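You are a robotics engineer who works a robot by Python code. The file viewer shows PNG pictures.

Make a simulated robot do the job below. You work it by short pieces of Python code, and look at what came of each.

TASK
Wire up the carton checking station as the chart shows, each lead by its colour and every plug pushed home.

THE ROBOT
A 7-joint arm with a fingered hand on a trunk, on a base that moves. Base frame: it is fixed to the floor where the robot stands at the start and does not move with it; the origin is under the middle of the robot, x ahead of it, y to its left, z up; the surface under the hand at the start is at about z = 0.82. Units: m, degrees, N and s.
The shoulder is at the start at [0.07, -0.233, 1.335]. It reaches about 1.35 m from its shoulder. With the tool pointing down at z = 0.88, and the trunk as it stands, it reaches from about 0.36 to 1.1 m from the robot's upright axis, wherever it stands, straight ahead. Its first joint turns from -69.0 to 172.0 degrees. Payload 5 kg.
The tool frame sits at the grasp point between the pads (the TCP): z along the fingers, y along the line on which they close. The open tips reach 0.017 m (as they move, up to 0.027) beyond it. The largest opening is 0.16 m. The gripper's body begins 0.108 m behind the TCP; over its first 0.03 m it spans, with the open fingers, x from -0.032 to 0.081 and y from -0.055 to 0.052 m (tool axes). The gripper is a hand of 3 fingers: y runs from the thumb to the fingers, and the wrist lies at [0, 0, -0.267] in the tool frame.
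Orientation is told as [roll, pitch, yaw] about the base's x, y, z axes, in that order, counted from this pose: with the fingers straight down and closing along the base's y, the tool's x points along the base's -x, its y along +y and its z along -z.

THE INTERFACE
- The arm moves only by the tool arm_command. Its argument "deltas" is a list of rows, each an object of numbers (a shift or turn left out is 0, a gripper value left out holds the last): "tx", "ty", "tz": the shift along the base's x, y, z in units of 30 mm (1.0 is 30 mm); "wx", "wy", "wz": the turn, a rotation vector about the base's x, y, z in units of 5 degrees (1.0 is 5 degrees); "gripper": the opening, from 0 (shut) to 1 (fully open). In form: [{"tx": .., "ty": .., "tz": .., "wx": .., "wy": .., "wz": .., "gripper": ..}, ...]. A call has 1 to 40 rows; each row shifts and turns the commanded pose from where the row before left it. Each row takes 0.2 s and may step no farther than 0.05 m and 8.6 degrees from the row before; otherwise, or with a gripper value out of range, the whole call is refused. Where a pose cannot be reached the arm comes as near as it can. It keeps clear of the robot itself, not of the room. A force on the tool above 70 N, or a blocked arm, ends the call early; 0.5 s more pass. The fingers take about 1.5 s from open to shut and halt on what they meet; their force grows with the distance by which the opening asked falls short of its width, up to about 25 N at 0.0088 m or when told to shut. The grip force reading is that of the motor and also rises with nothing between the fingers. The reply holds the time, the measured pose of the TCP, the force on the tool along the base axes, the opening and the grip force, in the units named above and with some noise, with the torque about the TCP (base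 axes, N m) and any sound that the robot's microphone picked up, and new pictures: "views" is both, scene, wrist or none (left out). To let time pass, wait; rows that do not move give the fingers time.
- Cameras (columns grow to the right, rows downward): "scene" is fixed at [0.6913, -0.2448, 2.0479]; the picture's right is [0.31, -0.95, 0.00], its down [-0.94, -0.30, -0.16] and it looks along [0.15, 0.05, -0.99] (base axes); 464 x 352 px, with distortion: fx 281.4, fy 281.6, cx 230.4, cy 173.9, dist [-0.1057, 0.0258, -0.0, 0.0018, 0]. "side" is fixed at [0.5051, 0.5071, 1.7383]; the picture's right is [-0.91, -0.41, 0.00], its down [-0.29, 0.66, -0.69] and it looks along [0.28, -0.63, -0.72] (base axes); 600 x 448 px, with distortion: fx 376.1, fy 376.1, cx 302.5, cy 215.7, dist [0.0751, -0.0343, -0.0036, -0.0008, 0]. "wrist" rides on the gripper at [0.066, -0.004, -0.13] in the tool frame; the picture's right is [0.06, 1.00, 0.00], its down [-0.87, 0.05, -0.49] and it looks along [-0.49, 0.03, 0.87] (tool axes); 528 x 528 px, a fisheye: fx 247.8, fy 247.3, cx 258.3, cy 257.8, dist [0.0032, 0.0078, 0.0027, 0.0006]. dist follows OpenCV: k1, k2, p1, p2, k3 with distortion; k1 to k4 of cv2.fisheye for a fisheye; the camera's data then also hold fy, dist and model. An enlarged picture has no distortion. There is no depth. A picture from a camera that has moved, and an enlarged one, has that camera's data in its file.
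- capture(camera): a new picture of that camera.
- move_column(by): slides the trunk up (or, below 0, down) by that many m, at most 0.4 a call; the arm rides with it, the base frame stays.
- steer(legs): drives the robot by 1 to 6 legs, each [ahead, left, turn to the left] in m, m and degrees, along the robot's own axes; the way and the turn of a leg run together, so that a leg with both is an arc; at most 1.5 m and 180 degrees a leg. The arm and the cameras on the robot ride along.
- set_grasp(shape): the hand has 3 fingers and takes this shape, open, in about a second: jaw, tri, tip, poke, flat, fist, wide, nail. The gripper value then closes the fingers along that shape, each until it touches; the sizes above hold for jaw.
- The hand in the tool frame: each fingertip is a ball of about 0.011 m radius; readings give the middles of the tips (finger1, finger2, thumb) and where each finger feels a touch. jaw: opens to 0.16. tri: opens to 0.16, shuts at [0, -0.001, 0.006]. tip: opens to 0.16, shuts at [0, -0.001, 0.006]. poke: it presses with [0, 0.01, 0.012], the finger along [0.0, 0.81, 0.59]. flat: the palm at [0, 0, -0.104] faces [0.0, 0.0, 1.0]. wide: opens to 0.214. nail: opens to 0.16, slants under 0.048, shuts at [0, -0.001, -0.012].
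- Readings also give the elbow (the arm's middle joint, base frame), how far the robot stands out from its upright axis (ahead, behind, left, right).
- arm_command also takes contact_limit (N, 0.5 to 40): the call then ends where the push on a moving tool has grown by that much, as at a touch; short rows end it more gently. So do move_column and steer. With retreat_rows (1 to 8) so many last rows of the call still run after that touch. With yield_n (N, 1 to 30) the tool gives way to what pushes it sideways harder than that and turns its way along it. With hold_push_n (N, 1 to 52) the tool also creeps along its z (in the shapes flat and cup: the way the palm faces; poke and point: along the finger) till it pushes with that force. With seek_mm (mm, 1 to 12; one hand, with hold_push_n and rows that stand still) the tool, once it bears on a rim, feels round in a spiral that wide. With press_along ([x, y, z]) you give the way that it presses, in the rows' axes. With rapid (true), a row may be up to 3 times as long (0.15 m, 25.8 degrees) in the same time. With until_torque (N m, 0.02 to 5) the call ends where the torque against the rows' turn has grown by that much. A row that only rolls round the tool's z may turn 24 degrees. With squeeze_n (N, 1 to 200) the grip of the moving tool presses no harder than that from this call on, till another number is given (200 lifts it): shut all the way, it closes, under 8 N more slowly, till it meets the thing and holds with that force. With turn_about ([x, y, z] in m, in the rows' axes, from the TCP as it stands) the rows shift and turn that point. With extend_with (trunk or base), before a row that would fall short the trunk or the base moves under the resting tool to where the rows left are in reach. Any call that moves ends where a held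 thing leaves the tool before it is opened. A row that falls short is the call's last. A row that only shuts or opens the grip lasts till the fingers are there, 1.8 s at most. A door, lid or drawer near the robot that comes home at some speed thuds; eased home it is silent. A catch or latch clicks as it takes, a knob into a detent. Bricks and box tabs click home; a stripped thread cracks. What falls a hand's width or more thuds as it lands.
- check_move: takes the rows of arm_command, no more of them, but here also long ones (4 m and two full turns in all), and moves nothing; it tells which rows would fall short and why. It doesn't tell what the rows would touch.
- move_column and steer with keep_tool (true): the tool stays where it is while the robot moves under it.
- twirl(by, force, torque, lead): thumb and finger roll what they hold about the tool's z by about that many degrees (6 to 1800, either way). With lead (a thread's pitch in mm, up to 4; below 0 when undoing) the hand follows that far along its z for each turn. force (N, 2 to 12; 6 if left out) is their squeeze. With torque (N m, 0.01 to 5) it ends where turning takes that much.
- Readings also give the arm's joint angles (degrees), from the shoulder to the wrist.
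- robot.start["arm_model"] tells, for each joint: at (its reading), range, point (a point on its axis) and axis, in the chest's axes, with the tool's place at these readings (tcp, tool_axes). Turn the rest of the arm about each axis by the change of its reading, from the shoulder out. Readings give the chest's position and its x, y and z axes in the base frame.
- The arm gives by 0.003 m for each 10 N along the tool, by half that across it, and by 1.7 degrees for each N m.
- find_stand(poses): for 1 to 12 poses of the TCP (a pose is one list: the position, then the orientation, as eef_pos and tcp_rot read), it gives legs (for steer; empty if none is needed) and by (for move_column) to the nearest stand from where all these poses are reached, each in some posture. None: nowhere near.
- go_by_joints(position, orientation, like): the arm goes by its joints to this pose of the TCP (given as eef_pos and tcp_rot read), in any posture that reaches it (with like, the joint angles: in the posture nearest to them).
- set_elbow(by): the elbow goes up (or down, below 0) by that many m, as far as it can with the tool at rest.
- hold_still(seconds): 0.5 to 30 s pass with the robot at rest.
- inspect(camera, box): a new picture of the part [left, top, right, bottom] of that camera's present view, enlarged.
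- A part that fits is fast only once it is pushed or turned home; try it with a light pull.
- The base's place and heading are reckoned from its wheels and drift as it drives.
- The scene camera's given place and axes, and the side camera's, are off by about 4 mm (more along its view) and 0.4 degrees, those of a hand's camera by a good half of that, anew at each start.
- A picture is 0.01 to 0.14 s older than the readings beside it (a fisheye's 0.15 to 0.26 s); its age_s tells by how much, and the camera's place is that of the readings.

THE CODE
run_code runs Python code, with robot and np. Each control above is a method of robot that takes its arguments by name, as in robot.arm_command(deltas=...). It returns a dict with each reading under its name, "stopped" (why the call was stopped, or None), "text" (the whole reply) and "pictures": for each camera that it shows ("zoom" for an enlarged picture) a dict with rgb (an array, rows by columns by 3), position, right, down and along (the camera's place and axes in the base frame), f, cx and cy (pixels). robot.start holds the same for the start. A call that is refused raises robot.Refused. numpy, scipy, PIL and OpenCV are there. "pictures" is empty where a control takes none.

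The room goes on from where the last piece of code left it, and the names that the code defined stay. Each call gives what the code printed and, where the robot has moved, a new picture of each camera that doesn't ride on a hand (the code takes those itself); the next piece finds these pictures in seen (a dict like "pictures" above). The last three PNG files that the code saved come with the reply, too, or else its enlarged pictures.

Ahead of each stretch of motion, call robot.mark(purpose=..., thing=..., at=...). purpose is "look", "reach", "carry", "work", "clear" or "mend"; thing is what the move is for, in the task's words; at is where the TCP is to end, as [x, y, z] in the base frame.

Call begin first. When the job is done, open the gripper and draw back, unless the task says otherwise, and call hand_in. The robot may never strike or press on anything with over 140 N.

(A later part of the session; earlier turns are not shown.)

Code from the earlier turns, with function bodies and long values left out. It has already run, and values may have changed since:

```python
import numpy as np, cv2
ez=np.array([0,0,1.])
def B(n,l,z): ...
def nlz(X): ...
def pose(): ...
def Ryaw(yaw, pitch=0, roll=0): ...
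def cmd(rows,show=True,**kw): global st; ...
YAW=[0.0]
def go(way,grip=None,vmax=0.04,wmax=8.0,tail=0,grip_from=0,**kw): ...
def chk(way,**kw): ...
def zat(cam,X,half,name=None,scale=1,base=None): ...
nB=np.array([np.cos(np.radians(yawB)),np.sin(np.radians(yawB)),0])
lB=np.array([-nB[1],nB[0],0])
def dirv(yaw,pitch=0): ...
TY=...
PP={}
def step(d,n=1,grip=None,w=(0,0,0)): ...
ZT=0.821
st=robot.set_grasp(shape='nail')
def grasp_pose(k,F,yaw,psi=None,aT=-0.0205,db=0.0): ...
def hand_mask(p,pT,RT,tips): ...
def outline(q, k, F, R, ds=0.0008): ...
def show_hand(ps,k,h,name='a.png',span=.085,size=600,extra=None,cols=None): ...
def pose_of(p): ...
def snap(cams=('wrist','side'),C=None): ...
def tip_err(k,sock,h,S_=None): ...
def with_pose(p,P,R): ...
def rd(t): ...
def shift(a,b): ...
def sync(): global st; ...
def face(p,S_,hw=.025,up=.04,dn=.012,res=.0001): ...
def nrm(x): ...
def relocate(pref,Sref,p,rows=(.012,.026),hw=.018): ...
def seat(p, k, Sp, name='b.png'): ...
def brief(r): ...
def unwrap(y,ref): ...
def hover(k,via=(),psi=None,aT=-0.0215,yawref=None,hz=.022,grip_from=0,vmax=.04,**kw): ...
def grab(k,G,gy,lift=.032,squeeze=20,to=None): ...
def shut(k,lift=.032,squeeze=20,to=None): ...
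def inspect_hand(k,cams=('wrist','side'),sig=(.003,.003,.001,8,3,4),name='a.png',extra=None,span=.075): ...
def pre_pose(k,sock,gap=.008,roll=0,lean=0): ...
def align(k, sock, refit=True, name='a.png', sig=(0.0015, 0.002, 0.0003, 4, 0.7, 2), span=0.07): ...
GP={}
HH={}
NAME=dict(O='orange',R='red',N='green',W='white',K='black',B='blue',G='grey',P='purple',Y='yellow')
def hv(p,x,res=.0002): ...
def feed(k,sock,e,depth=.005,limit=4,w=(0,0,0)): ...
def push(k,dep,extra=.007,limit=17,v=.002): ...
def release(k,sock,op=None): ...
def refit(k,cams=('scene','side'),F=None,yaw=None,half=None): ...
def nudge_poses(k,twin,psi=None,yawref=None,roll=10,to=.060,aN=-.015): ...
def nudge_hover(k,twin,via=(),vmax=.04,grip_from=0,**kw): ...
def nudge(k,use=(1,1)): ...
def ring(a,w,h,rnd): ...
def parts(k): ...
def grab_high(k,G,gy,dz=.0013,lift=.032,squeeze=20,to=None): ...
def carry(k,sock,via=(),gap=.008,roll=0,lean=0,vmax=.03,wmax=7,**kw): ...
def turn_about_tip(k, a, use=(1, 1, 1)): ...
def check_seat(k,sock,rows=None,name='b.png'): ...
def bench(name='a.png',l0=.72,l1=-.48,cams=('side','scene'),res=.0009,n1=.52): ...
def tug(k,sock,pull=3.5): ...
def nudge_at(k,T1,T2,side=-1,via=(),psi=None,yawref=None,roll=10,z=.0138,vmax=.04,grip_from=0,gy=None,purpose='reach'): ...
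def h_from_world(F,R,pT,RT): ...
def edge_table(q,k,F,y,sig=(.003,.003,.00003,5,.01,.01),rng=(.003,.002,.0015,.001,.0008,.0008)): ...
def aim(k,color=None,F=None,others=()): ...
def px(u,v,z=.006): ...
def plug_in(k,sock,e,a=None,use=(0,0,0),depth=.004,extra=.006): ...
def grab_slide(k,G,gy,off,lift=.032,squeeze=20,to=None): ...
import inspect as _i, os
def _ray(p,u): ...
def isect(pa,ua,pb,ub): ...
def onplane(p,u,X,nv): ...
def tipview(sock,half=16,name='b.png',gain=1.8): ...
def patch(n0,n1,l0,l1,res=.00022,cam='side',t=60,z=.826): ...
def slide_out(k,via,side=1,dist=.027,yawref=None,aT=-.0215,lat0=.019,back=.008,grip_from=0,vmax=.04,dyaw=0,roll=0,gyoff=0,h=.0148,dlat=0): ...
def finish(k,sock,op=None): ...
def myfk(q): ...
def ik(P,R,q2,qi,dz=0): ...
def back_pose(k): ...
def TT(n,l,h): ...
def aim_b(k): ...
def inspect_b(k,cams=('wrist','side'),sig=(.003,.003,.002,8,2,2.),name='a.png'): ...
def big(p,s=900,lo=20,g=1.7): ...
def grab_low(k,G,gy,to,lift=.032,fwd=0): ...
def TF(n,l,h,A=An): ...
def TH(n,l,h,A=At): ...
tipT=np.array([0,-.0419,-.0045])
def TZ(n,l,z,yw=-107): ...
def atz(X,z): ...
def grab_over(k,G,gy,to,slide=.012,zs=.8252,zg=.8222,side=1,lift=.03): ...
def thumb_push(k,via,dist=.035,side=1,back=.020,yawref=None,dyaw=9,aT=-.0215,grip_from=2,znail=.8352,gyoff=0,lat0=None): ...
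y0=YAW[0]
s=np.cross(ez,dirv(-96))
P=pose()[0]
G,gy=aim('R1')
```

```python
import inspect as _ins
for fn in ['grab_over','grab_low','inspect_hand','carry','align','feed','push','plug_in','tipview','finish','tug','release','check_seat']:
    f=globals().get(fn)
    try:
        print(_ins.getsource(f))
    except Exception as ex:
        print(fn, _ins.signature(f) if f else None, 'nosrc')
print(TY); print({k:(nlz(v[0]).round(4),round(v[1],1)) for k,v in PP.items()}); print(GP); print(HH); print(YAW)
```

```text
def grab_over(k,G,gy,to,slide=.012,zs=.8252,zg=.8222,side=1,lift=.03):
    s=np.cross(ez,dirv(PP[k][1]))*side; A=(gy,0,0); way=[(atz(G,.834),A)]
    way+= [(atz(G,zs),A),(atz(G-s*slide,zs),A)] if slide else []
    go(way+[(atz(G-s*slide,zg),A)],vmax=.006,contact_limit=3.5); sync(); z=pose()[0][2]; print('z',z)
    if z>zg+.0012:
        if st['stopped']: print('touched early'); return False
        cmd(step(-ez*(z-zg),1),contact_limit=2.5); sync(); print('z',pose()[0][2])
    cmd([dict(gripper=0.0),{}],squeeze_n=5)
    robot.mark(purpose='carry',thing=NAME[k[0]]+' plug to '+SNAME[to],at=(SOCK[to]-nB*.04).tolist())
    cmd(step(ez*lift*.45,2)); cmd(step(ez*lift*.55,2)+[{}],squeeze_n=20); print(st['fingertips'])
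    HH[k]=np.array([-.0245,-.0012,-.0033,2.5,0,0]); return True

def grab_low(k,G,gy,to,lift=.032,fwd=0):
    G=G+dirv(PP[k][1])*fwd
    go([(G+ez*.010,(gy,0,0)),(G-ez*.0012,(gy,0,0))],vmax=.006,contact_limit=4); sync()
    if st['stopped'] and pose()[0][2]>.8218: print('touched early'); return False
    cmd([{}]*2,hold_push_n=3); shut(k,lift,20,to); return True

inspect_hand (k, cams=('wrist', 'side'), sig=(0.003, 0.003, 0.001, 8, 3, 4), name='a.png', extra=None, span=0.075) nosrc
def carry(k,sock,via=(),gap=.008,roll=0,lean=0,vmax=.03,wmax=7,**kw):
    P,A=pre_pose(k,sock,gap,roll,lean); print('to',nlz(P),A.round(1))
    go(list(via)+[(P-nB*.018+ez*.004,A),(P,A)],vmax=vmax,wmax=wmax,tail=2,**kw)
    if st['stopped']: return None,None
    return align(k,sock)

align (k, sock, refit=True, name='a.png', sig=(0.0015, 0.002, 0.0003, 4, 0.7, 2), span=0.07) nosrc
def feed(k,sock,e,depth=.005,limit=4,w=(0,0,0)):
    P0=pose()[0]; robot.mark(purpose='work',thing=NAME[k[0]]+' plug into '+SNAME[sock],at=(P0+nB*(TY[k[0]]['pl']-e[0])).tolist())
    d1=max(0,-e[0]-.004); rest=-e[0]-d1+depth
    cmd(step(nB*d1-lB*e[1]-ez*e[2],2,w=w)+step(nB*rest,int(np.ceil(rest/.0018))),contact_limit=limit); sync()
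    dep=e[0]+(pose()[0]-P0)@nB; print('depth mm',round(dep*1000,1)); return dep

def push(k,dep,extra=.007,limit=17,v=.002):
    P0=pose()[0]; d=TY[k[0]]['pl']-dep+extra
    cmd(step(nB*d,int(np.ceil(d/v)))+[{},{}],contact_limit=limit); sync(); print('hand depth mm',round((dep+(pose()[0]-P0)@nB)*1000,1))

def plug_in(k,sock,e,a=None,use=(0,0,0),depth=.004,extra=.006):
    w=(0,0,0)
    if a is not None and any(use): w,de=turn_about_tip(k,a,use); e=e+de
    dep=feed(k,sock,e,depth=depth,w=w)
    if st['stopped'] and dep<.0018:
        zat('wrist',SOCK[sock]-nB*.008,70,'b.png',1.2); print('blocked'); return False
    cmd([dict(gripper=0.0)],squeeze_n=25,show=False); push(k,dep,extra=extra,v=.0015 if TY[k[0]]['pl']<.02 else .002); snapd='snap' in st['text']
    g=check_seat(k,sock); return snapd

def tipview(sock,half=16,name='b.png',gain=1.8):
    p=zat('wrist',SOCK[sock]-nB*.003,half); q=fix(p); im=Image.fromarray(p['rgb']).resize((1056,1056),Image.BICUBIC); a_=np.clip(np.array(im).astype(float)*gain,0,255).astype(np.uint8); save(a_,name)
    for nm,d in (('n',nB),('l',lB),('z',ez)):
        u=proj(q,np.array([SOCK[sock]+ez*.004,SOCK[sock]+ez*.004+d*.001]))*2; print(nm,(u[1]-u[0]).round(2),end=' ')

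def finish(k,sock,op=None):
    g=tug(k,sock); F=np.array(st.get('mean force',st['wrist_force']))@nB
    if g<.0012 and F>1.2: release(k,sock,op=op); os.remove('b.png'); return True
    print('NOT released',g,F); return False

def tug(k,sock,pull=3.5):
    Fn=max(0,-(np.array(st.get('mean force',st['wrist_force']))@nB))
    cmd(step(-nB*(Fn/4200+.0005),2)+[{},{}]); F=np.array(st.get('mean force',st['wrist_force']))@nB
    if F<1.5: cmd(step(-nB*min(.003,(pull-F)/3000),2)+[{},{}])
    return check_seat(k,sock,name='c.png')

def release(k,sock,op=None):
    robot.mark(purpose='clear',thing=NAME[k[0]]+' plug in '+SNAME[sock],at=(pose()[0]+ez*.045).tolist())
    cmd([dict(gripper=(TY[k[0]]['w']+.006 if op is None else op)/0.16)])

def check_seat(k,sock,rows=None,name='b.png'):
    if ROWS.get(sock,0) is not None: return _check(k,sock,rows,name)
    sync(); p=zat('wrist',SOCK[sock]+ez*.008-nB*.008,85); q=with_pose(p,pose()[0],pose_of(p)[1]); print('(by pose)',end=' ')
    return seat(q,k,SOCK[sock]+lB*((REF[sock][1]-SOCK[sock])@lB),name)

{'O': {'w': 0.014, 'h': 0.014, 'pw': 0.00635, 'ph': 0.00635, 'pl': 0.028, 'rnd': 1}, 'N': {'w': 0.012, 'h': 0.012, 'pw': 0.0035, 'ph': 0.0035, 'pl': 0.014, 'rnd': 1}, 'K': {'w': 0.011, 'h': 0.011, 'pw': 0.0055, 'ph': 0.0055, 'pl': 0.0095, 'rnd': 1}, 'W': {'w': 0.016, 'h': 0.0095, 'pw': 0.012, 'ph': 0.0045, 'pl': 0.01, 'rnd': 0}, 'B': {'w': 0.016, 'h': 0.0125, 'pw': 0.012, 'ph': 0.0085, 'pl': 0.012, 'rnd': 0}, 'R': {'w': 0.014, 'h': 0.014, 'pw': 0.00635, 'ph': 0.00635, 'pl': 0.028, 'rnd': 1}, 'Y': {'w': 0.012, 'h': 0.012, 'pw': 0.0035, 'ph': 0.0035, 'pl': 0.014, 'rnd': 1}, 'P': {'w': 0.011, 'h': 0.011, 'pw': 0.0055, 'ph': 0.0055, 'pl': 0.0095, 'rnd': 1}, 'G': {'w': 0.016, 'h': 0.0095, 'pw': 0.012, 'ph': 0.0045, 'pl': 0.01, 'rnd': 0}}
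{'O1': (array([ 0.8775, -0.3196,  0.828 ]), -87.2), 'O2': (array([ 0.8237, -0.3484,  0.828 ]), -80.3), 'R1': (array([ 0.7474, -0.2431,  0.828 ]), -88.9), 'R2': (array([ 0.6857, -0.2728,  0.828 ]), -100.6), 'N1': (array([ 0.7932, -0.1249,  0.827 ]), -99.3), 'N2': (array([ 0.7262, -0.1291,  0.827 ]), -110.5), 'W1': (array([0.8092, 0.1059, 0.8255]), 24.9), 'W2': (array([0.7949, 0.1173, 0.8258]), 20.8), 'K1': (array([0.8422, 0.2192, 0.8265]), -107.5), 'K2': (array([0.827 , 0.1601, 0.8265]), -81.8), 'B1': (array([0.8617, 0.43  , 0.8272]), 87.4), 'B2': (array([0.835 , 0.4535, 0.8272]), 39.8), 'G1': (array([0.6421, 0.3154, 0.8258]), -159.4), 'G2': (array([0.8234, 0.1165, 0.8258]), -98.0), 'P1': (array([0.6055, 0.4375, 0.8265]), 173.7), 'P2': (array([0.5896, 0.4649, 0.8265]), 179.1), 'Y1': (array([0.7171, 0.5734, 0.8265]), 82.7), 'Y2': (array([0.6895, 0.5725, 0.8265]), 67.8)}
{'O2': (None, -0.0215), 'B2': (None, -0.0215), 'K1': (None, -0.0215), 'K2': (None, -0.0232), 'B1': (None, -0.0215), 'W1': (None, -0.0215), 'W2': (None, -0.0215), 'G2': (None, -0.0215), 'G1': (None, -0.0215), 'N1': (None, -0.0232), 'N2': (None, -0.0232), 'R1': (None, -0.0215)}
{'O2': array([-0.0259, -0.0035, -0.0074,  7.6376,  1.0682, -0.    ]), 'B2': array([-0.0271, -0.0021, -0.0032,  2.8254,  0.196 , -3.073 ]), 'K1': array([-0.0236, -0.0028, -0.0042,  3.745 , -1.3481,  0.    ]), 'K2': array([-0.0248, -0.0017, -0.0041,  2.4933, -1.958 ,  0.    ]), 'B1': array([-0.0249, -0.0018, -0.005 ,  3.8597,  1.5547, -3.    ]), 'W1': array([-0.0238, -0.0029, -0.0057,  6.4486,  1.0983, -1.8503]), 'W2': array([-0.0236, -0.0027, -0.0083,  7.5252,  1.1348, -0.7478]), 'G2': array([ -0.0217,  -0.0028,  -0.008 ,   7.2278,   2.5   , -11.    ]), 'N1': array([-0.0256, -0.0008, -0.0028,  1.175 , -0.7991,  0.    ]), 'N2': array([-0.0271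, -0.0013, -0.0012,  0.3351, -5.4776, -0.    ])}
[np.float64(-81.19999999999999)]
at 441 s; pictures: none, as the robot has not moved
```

```python
print(nlz(G),gy, nlz(pose()[0]))
robot.mark(purpose='reach',thing='red lead plug',at=G.tolist())
ok=grab_over('R1',G,gy,'7',slide=0,zg=.8235)
if ok: inspect_hand('R1')
```

```text
[ 0.738  -0.2211  0.8215] -79.94163921864717 [ 0.741  -0.2211  0.8469]
t 442.2 [ 0.7383 -0.2202  0.8239] [-79.4   0.   -0.2] F [-0.7  0.7 -0.1] T [0.03, -0.02, 0.0] op 0.0208 gf 0.1 elb [ 0.39 -0.35  1.41] q [61, 88, -92, 95, -60, -4, 85] 
z 0.8243284925264553
t 443.5 [ 0.7383 -0.22    0.824 ] [-79.4   0.   -0.2] F [ 0.1 -0.1  0.3] T [0.0, -0.04, 0.04] op 0.0052 gf 5.5 elb [ 0.39 -0.35  1.41] q [61, 88, -92, 95, -60, -4, 85]  touch: [[0.0094, 0.0033, -0.0029], [-0.0109, 0.0061, -0.003], [-0.0079, -0.0073, -0.0023]]
t 444.3 [ 0.7344 -0.2196  0.8384] [-79.4  -0.1  -0.1] F [-0.3 -1.2 -0.8] T [0.02, 0.05, -0.02] op 0.0049 gf 5.2 elb [ 0.39 -0.35  1.41] q [62, 89, -91, 96, -61, -4, 86]  touch: [[0.0085, 0.0035, -0.0025], [-0.0101, 0.006, -0.0028], [-0.0068, -0.0086, -0.0019]]
t 445.2 [ 0.7369 -0.2196  0.8543] [-79.4   0.   -0.2] F [-0.1 -0.1  0. ] T [0.0, -0.01, 0.04] op 0.0024 gf 19.7 elb [ 0.38 -0.36  1.41] q [62, 90, -90, 97, -63, -4, 86]  touch: [[0.0088, 0.0016, -0.0031], [-0.0106, 0.0058, -0.0018], [-0.0045, -0.0084, -0.0015]]
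[[0.0145, 0.0106, -0.0133], [-0.0154, 0.0133, -0.0111], [-0.0004, -0.0164, -0.0119]]
hand fit F [-24.9  -1.5  -2.9] psi,pitch,roll [ 0.6  1.9 -0. ] tip [-52.8  -1.8  -3.9] +- [0.5 0.1 0.6] [0.2 0.6 0. ]
at 445 s; pictures: scene, side, a.png
```

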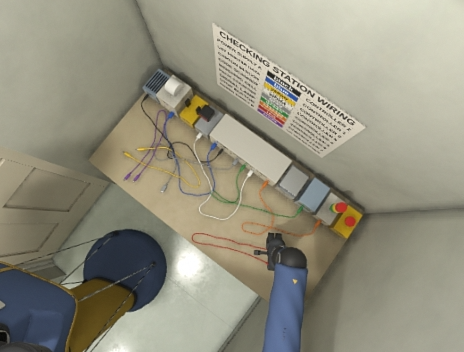

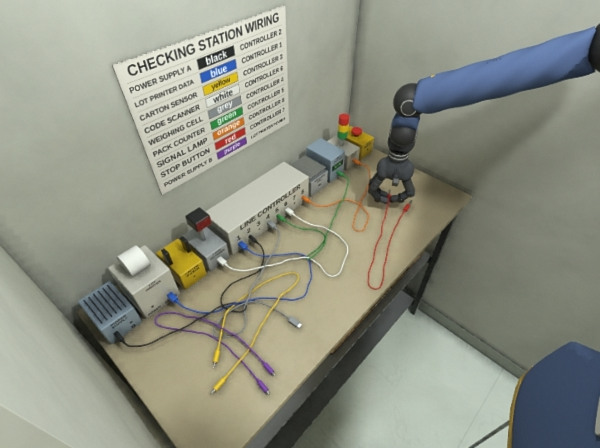

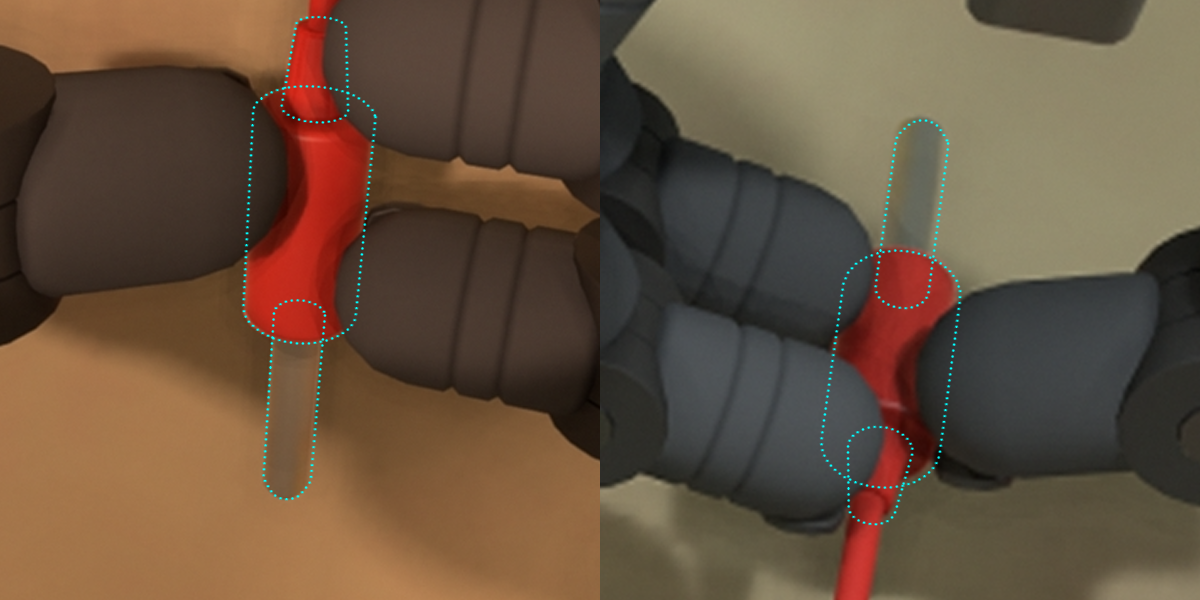

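```python
P,A=pre_pose('R1','7',.008,0,0); print(nlz(P),A)
e,a=carry('R1','7',via=[(B(.775,-.15,.895),(-55,0,0)),(B(.835,-.04,.89),(-15,0,0))],gap=.008,roll=0)
print(e,a)
```

```text
[0.8999 0.0029 0.8504] [-18.6466   1.9265   0.0186]
to [0.8999 0.0029 0.8504] [-18.6   1.9   0. ]
t 448.6 [0.9009 0.0024 0.8483] [-18.8   2.2   0. ] F [ 0.2 -0.2  0. ] T [0.02, 0.0, 0.03] op 0.0002 gf 20.0 elb [ 0.57 -0.22  1.35] q [71, 65, -90, 83, -74, -5, 36]  touch: [-, [-0.0089, 0.0088, 0.0005], [-0.0064, -0.0064, -0.001]]
hand fit F [-23.5  -0.6  -2.9] psi,pitch,roll [ 4.5  2.2 -0. ] tip [-51.4  -2.8  -4. ] +- [0.3 0.1 0.3] [0.4 0.5 0. ]
socket seen off by [-0.  -0.3 -1. ] size [7.4 7.5]
tip-socket n,l,z [-7.9 -1.2 -1.6] yaw,pitch,roll -4.2 0.0 -0.1
[-0.0079 -0.0012 -0.0016] [-4.1757  0.0066 -0.0527]
at 449 s; pictures: scene, side, a.png
```

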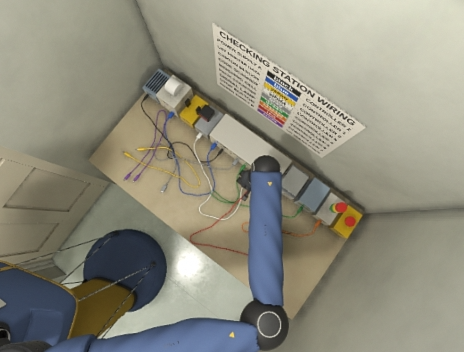

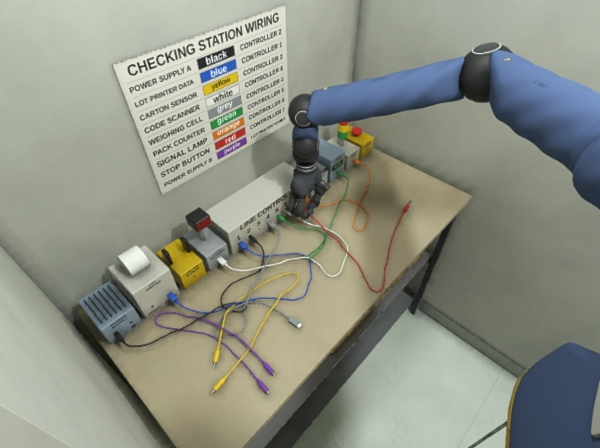

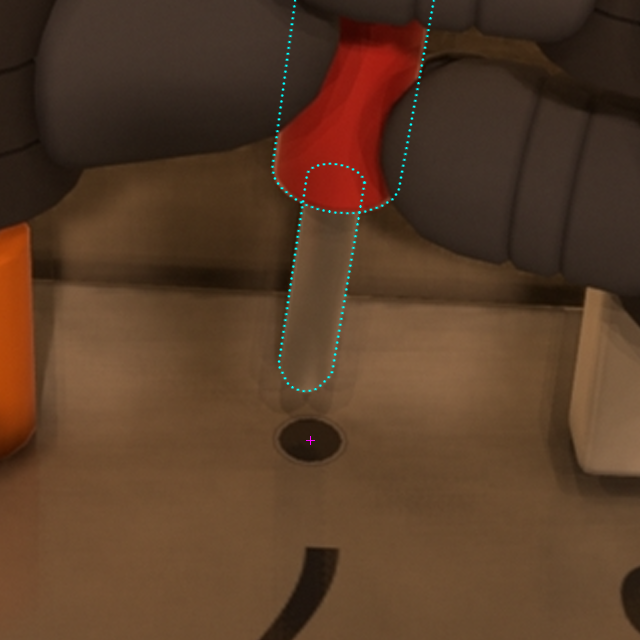

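```python
w,de=turn_about_tip('R1',a,(1,0,0)); e2=e+de; print(w,de,e2)
robot.mark(purpose='work',thing='red plug into CONTROLLER 7',at=(pose()[0]+nB*.036).tolist())
cmd(step(nB*.0045-lB*(de[1]+e[1]*.8)-ez*(e[2]*.7),3,w=w)+[{},{}],contact_limit=5)
e,a=align('R1','7'); tipview('7',half=20)
```

```text
[0.     0.     4.1757] [ 0.0002  0.0038 -0.    ] [-0.0078  0.0026 -0.0016]
t 450.0 [ 0.906  -0.0005  0.8504] [-14.4   2.5   0.3] F [-0.1 -0.2 -0.2] T [-0.01, -0.02, -0.02] op 0.0002 gf 19.9 elb [ 0.57 -0.22  1.35] q [72, 65, -90, 82, -74, -4, 31]  touch: [-, [-0.0086, 0.0073, 0.0], [-0.0064, -0.0059, -0.0012]]
hand fit F [-23.5  -0.6  -2.9] psi,pitch,roll [ 4.6  2.4 -0. ] tip [-51.4  -2.9  -4.1] +- [0.3 0.1 0.3] [0.4 0.5 0. ]
socket seen off by [-0.  -0.4  0.1] size [7.2 6.4]
tip-socket n,l,z [-3.6 -1.2 -0. ] yaw,pitch,roll 0.0 0.1 0.1
n [-3.11 17.92] l [23.47  2.42] z [-0.28 16.59]
at 450 s; pictures: scene, side, a.png, b.png
```

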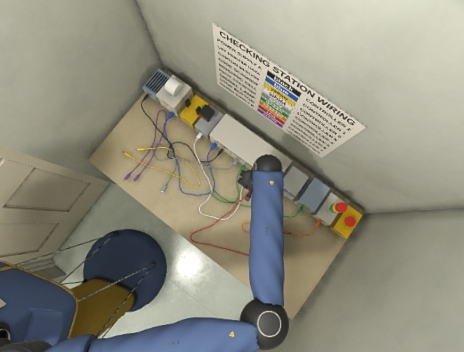

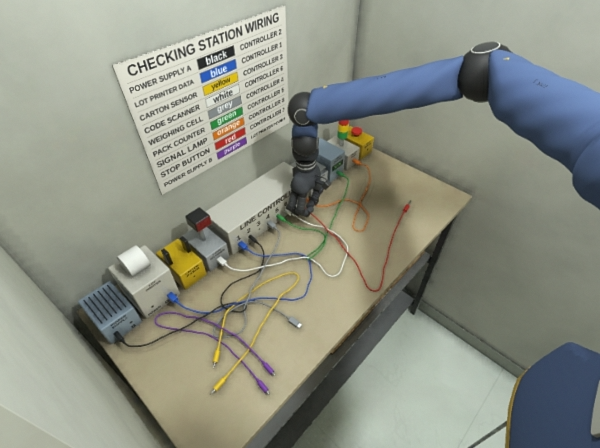

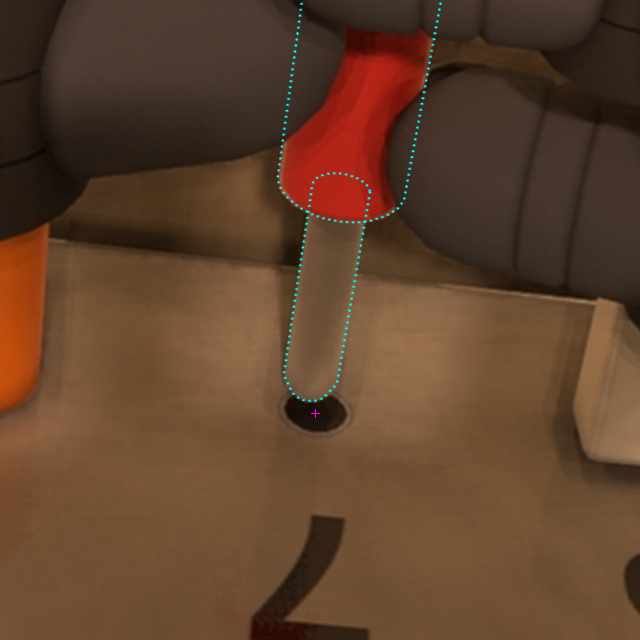

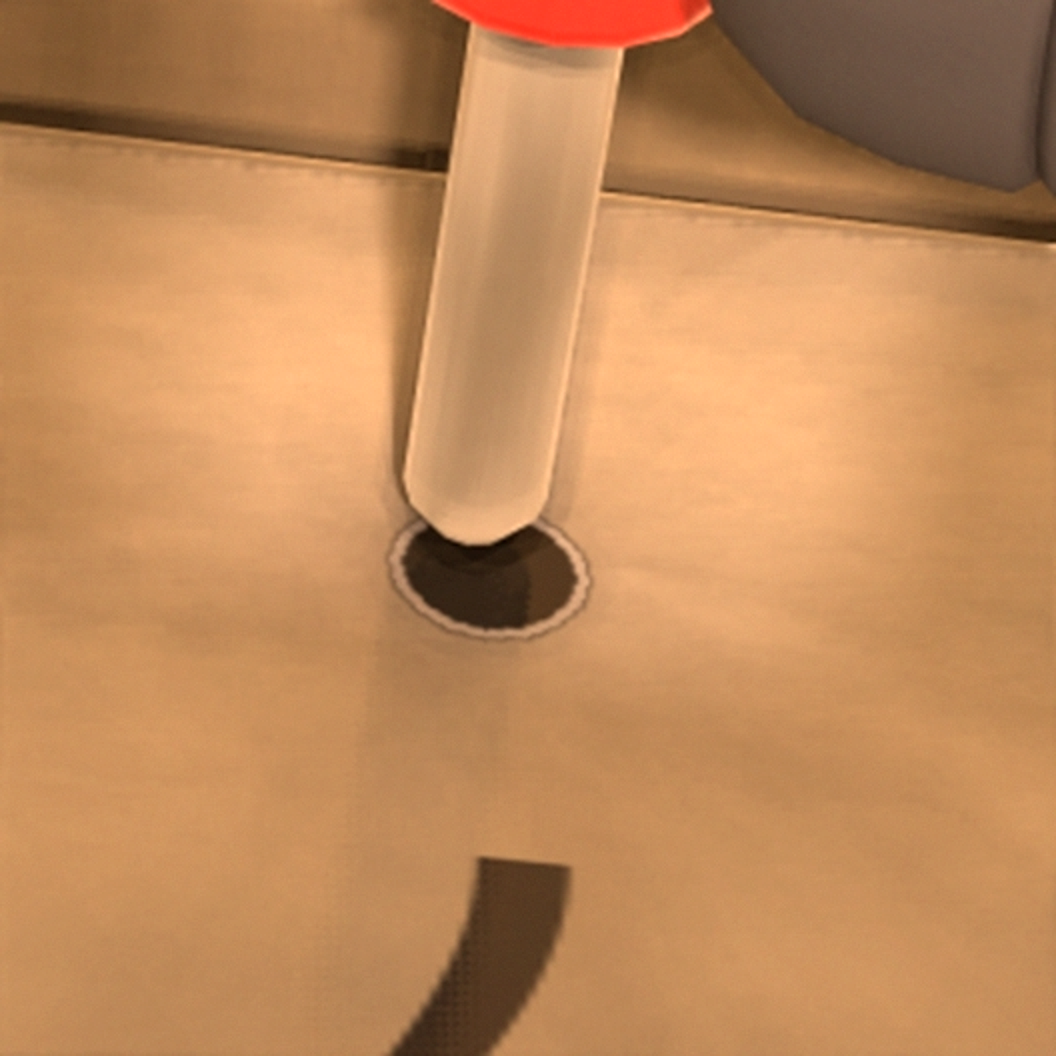

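```python
e=np.array([-.0036,-.0010,0.0])
dep=feed('R1','7',e,depth=.008,limit=4); tipview('7',half=30)
```

```text
t 451.5 [ 0.9073 -0.0007  0.8512] [-14.4   2.5   0.2] F [-0.8  0.2 -0.7] T [-0.04, 0.04, 0.02] op 0.0002 gf 20.1 elb [ 0.58 -0.22  1.35] q [72, 65, -90, 82, -75, -4, 31] stopped in row 5: the force on the tool changed by as much a touch: [-, [-0.0089, 0.0054, -0.0026], [-0.0048, -0.0077, 0.0008]]
depth mm -2.4
n [-3.   18.05] l [23.52  2.49] z [-0.61 16.4 ]
at 451 s; pictures: scene, side, b.png
```

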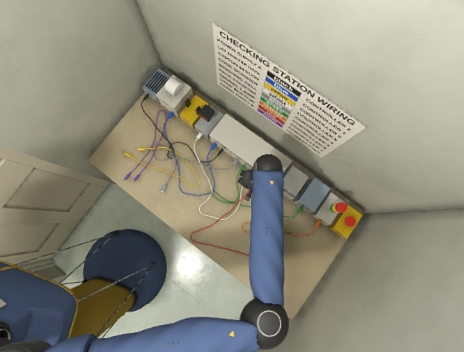

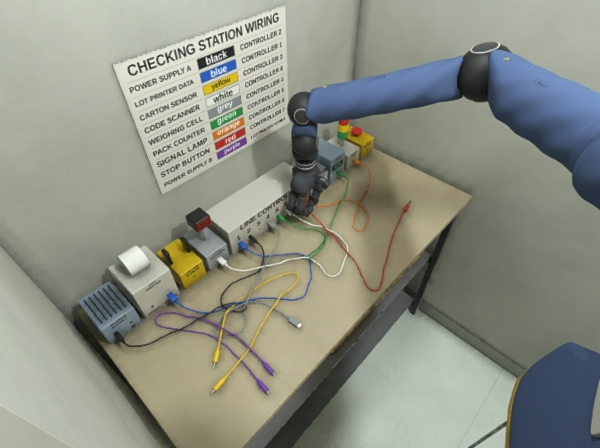

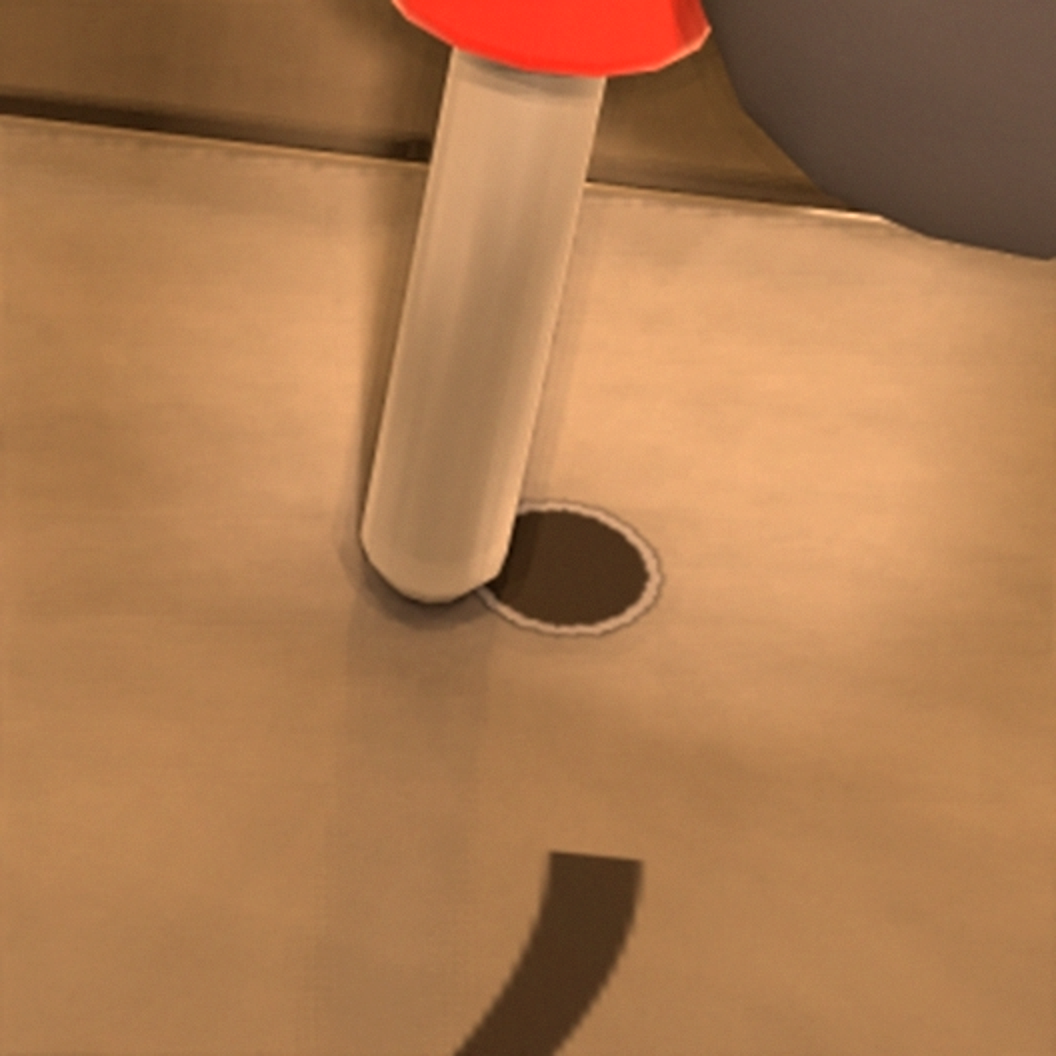

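```python
HH['R1']=np.array([-.0235,-.002,-.003,9,2.4,0]); inspect_hand('R1',cams=('wrist',),span=.09); print(st['fingertips']); 
zat('wrist',pose()[0],130,'b.png',1.6); print(st['text'])
```

```text
hand fit F [-24.3  -3.9  -3. ] psi,pitch,roll [ 7.3  5.9 -0. ] tip [-51.9  -7.5  -5.8] +- [0.7 0.1 0.9] [0.3 0.8 0. ]
[[0.0152, -0.0004, -0.0149], [-0.015, 0.012, -0.012], [0.0009, -0.0157, -0.0103]]
t: 451.5
eef_pos: [0.8566, -0.299, 0.8512]
tcp_rot: [0.2, 2.5, -14.4]
wrist_force: [-0.7, 0.5, -0.7]
ft_torque: [-0.04, 0.04, 0.02]
opening: 0.0002
finger_force: 20.1
shape: nail
fingertips: [[0.0152, -0.0004, -0.0149], [-0.015, 0.012, -0.012], [0.0009, -0.0157, -0.0103]]
touch: [-, [-0.0089, 0.0054, -0.0026], [-0.0048, -0.0077, 0.0008]]
joint angles: [71.8, 64.6, -89.7, 82.0, -74.6, -4.4, 31.0]
elbow: [0.4727, -0.3954, 1.3466]
joints allow a turn about the tool's z of: [140.0, -210.0]
trunk travel left (down, up): [-0.823, 0.117]
robot x, y, heading: [0.1437, 0.3353, -0.0]
stands out: [0.792, 0.28, 0.28, 0.811]
chest position: [0.1485, 0.3238, 1.4323]
chest axes: [[1.0, -0.0024, -0.0039], [0.0024, 1.0, 0.0061], [0.0039, -0.0061, 1.0]]
stopped in row 5: the force on the tool changed by as much as was asked; the commanded pose now lies on the row's line, as far along as the tool got
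at 451 s; pictures: a.png, b.png
```

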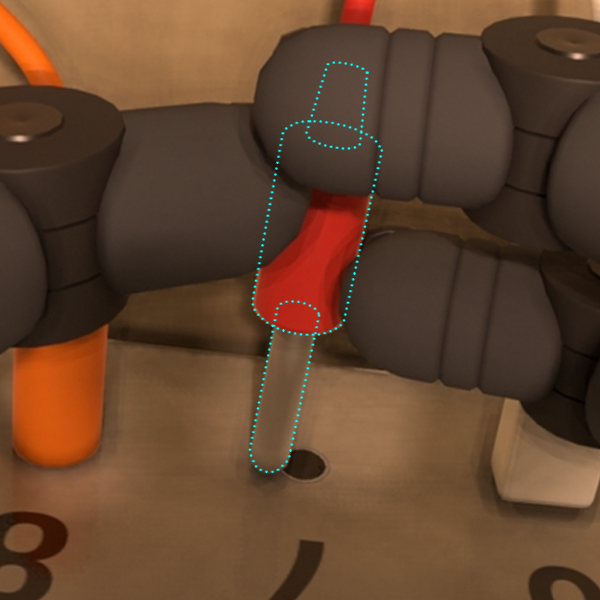

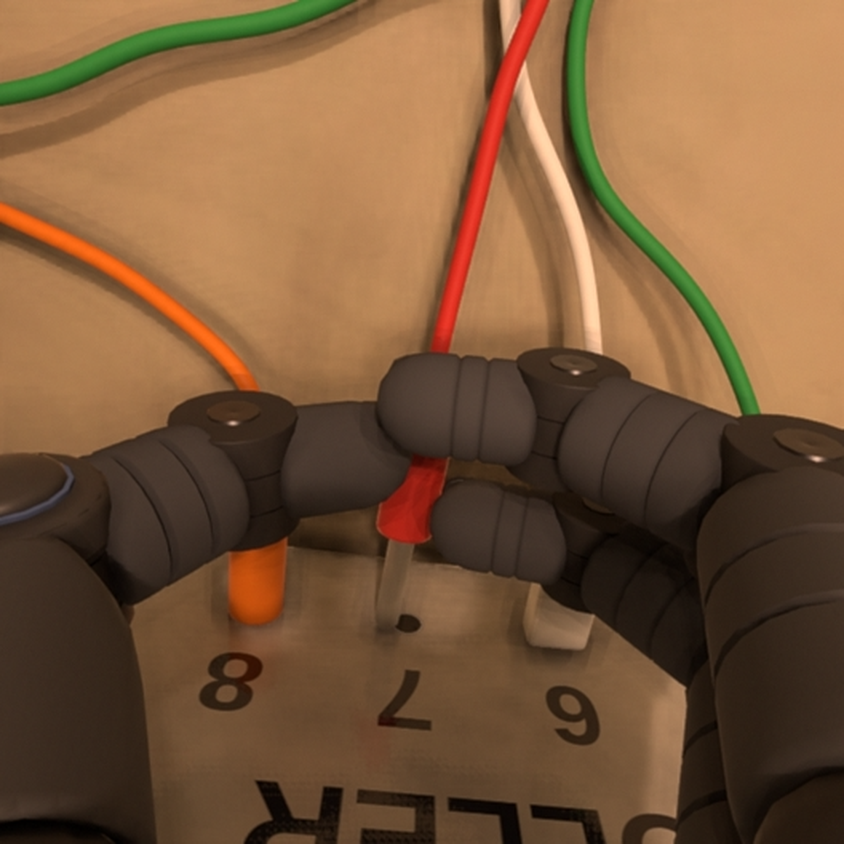

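```python
HH['R1']=np.array([-.0243,-.0039,-.003,7.3,2.6,0])
w,de=turn_about_tip('R1',np.array([-2.6,0,0]),(1,0,0)); print(w,de)
robot.mark(purpose='mend',thing='red plug into CONTROLLER 7',at=(pose()[0]+lB*.003-nB*.002).tolist())
cmd(step(-nB*.002,1)+step(lB*(.0055-de[1])-ez*.0005,2,w=w)+[{},{}],contact_limit=5)
e,a=align('R1','7'); tipview('7',half=20); print(st['fingertips'])
```

```text
[0.  0.  2.6] [ 0.0001  0.0024 -0.    ]
t 452.6 [0.9044 0.0032 0.8507] [-12.1   2.    0.6] F [-0.3  0.1  0. ] T [0.0, 0.01, -0.01] op 0.0002 gf 20.1 elb [ 0.57 -0.22  1.35] q [72, 65, -90, 83, -74, -4, 29]  touch: [-, [-0.0092, 0.007, -0.0004], [-0.0056, -0.0066, 0.0005]]
hand fit F [-23.6  -2.   -3. ] psi,pitch,roll [ 5.5  3.3 -0. ] tip [-51.4  -4.7  -4.6] +- [0.3 0.1 0.3] [0.4 0.6 0. ]
socket seen off by [-0.  -0.3  1.2] size [7.4 7. ]
tip-socket n,l,z [-4.8  3.5  0.5] yaw,pitch,roll 1.5 1.3 0.4
n [-3.63 17.82] l [23.44  3.12] z [-1.13 16.55] [[0.0152, -0.0004, -0.0149], [-0.0143, 0.0141, -0.01], [0.0005, -0.0136, -0.0105]]
at 453 s; pictures: scene, side, a.png, b.png
```

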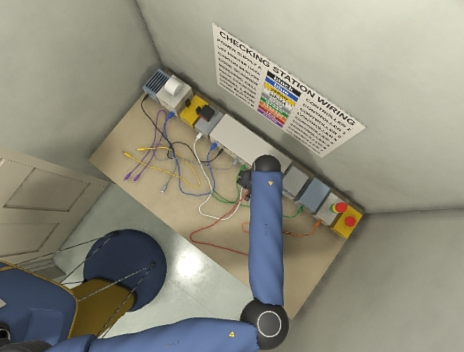

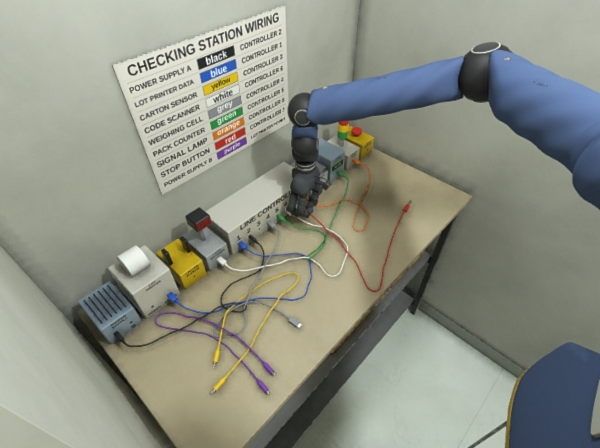

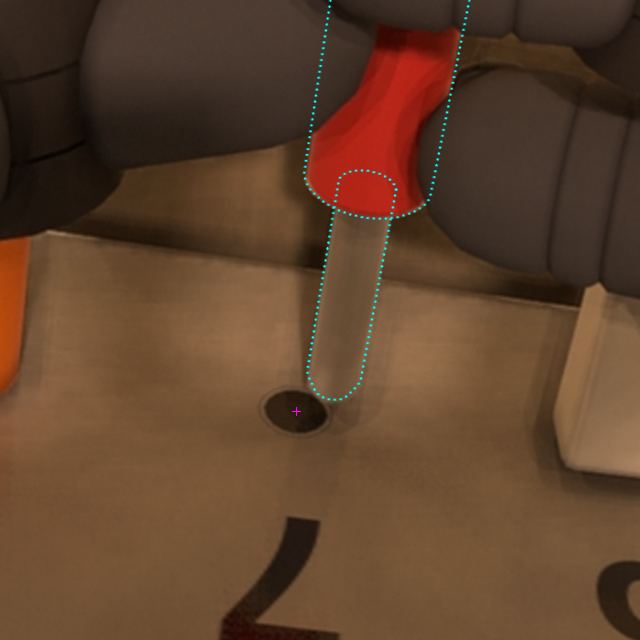

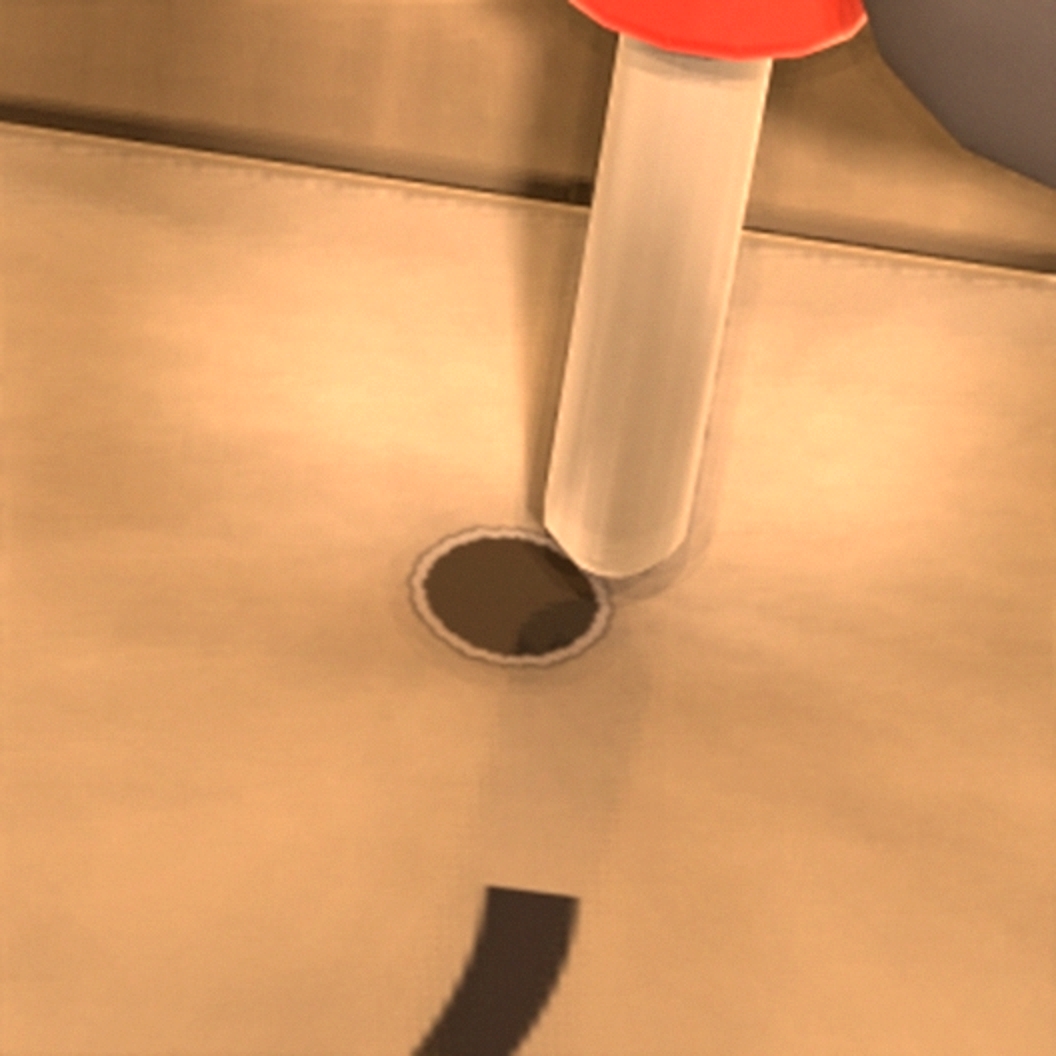

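```python
cmd(step(-lB*.0023+ez*.0010,2,w=(0,0,-1.3))+[{},{}],contact_limit=4)
sync(); tipview('7',half=16); print(st['fingertips'])
```

```text
t 453.6 [0.9036 0.0006 0.8499] [-12.9   2.1   0.3] F [-0.   0.3 -0.4] T [0.01, -0.01, 0.0] op 0.0002 gf 20.1 elb [ 0.57 -0.22  1.35] q [72, 65, -90, 83, -74, -5, 30]  touch: [-, [-0.0088, 0.0071, 0.0001], [-0.0059, -0.0074, 0.0001]]
n [-3.47 17.7 ] l [23.41  2.88] z [-0.8  16.73] [[0.0152, -0.0004, -0.0149], [-0.0143, 0.0141, -0.01], [0.0005, -0.0136, -0.0105]]
at 454 s; pictures: scene, side, b.png
```

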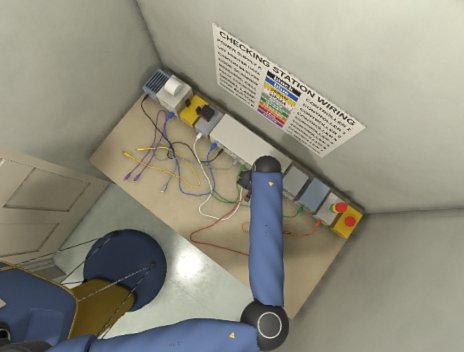

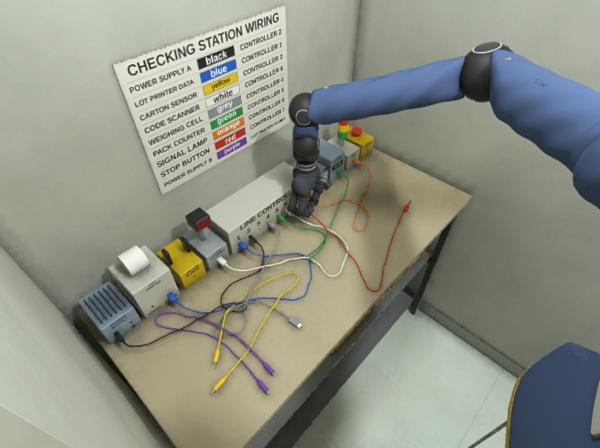

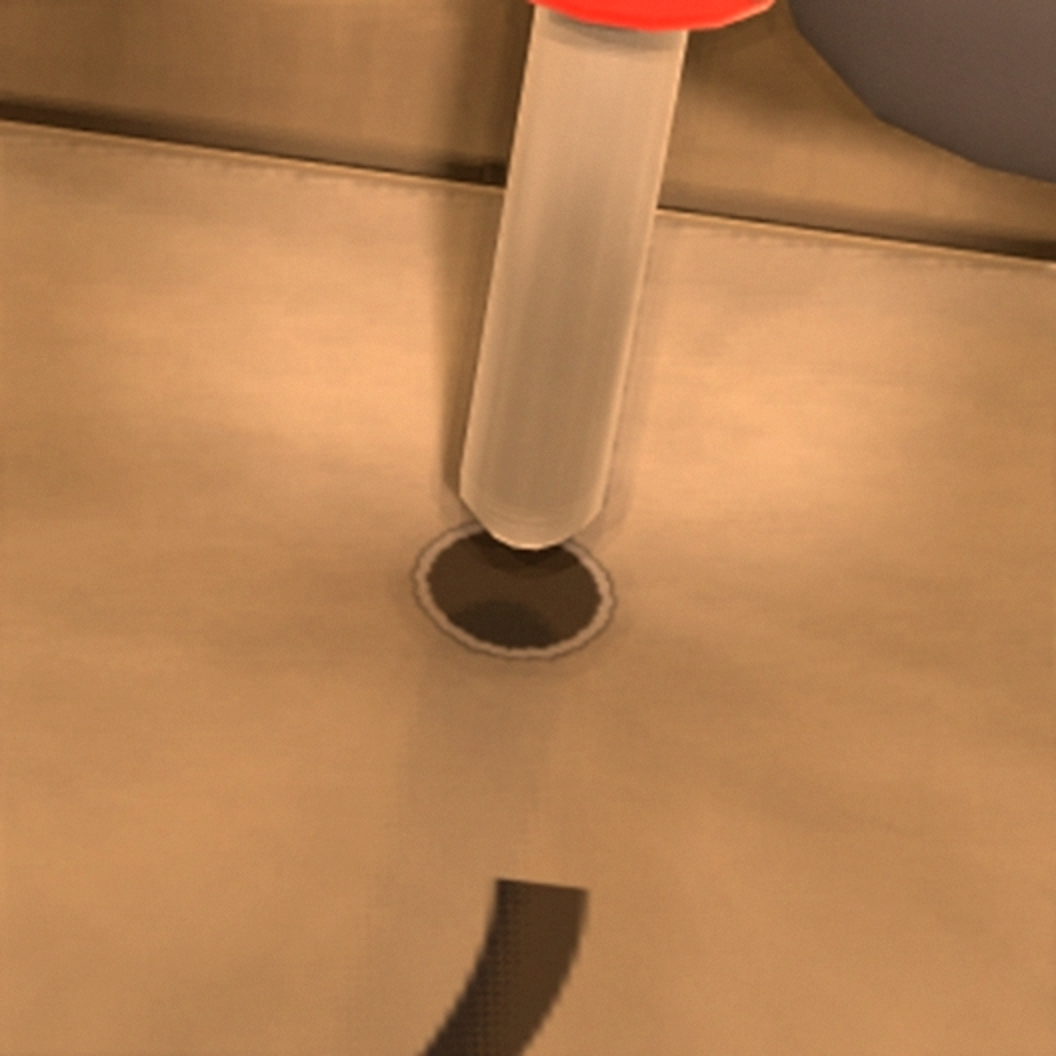

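```python
e=np.array([-.0033,0.0001,-.0008])
dep=feed('R1','7',e,depth=.008,limit=4); tipview('7',half=30); print(st['fingertips'])
```

```text
t 455.8 [0.9139 0.0015 0.8512] [-13.    2.1   0.3] F [ 0.6 -1.5  0.1] T [-0.02, 0.01, -0.06] op 0.0002 gf 20.0 elb [ 0.58 -0.21  1.35] q [72, 64, -90, 81, -74, -4, 29]  touch: [-, [-0.0092, 0.0071, 0.0009], [-0.0059, -0.0072, -0.0001]]
depth mm 6.8
n [-3.5  18.65] l [23.86  3.  ] z [-0.8 15.9] [[0.0152, -0.0004, -0.0149], [-0.0143, 0.0141, -0.01], [0.0005, -0.0136, -0.0105]]
at 456 s; pictures: scene, side, b.png
```

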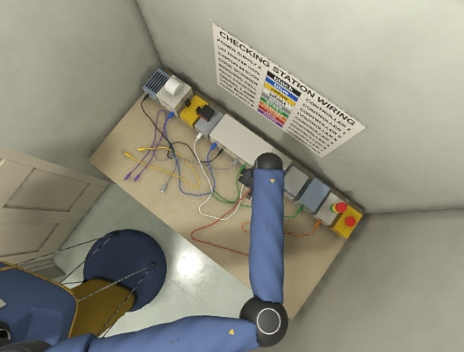

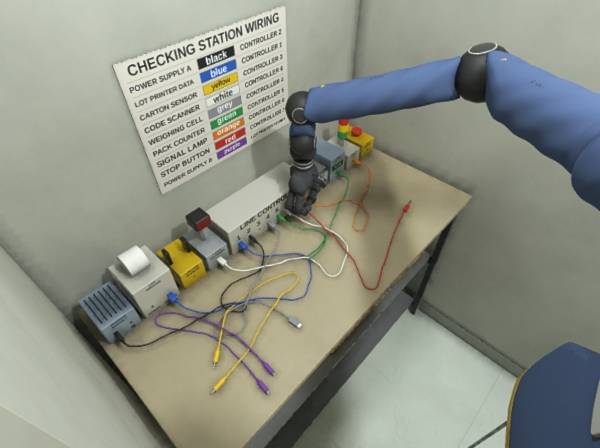

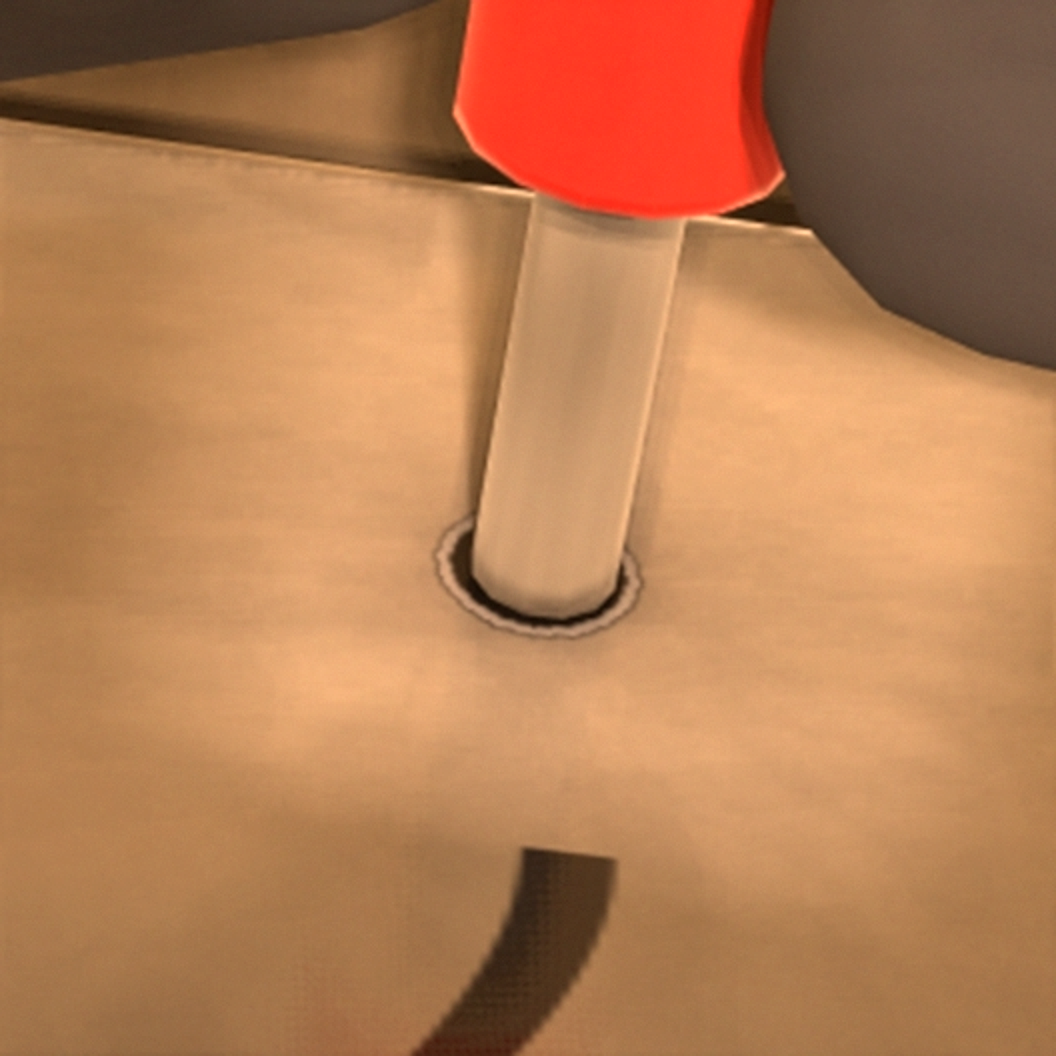

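```python
P0=pose()[0]
cmd(step(nB*.015-lB*.0006,7)+[{},{}],contact_limit=5); sync(); dep+= (pose()[0]-P0)@nB; print(dep)
zat('wrist',pose()[0]+nB*.01,130,'b.png',1.6); print(st['fingertips'])
```

```text
t 457.2 [0.919  0.0013 0.8522] [-12.8   1.9   0.4] F [ 3.1 -0.9 -0.9] T [0.03, 0.02, 0.0] op 0.0002 gf 20.4 elb [ 0.58 -0.21  1.35] q [72, 64, -89, 80, -75, -4, 28] stopped in row 4: the force on the tool changed by as much a touch: [-, [-0.0096, 0.0072, -0.0001], [-0.0066, -0.007, -0.0004]]
0.012785679361854943
[[0.0152, -0.0004, -0.0149], [-0.0143, 0.0141, -0.01], [0.0005, -0.0136, -0.0105]]
at 457 s; pictures: scene, side, b.png
```

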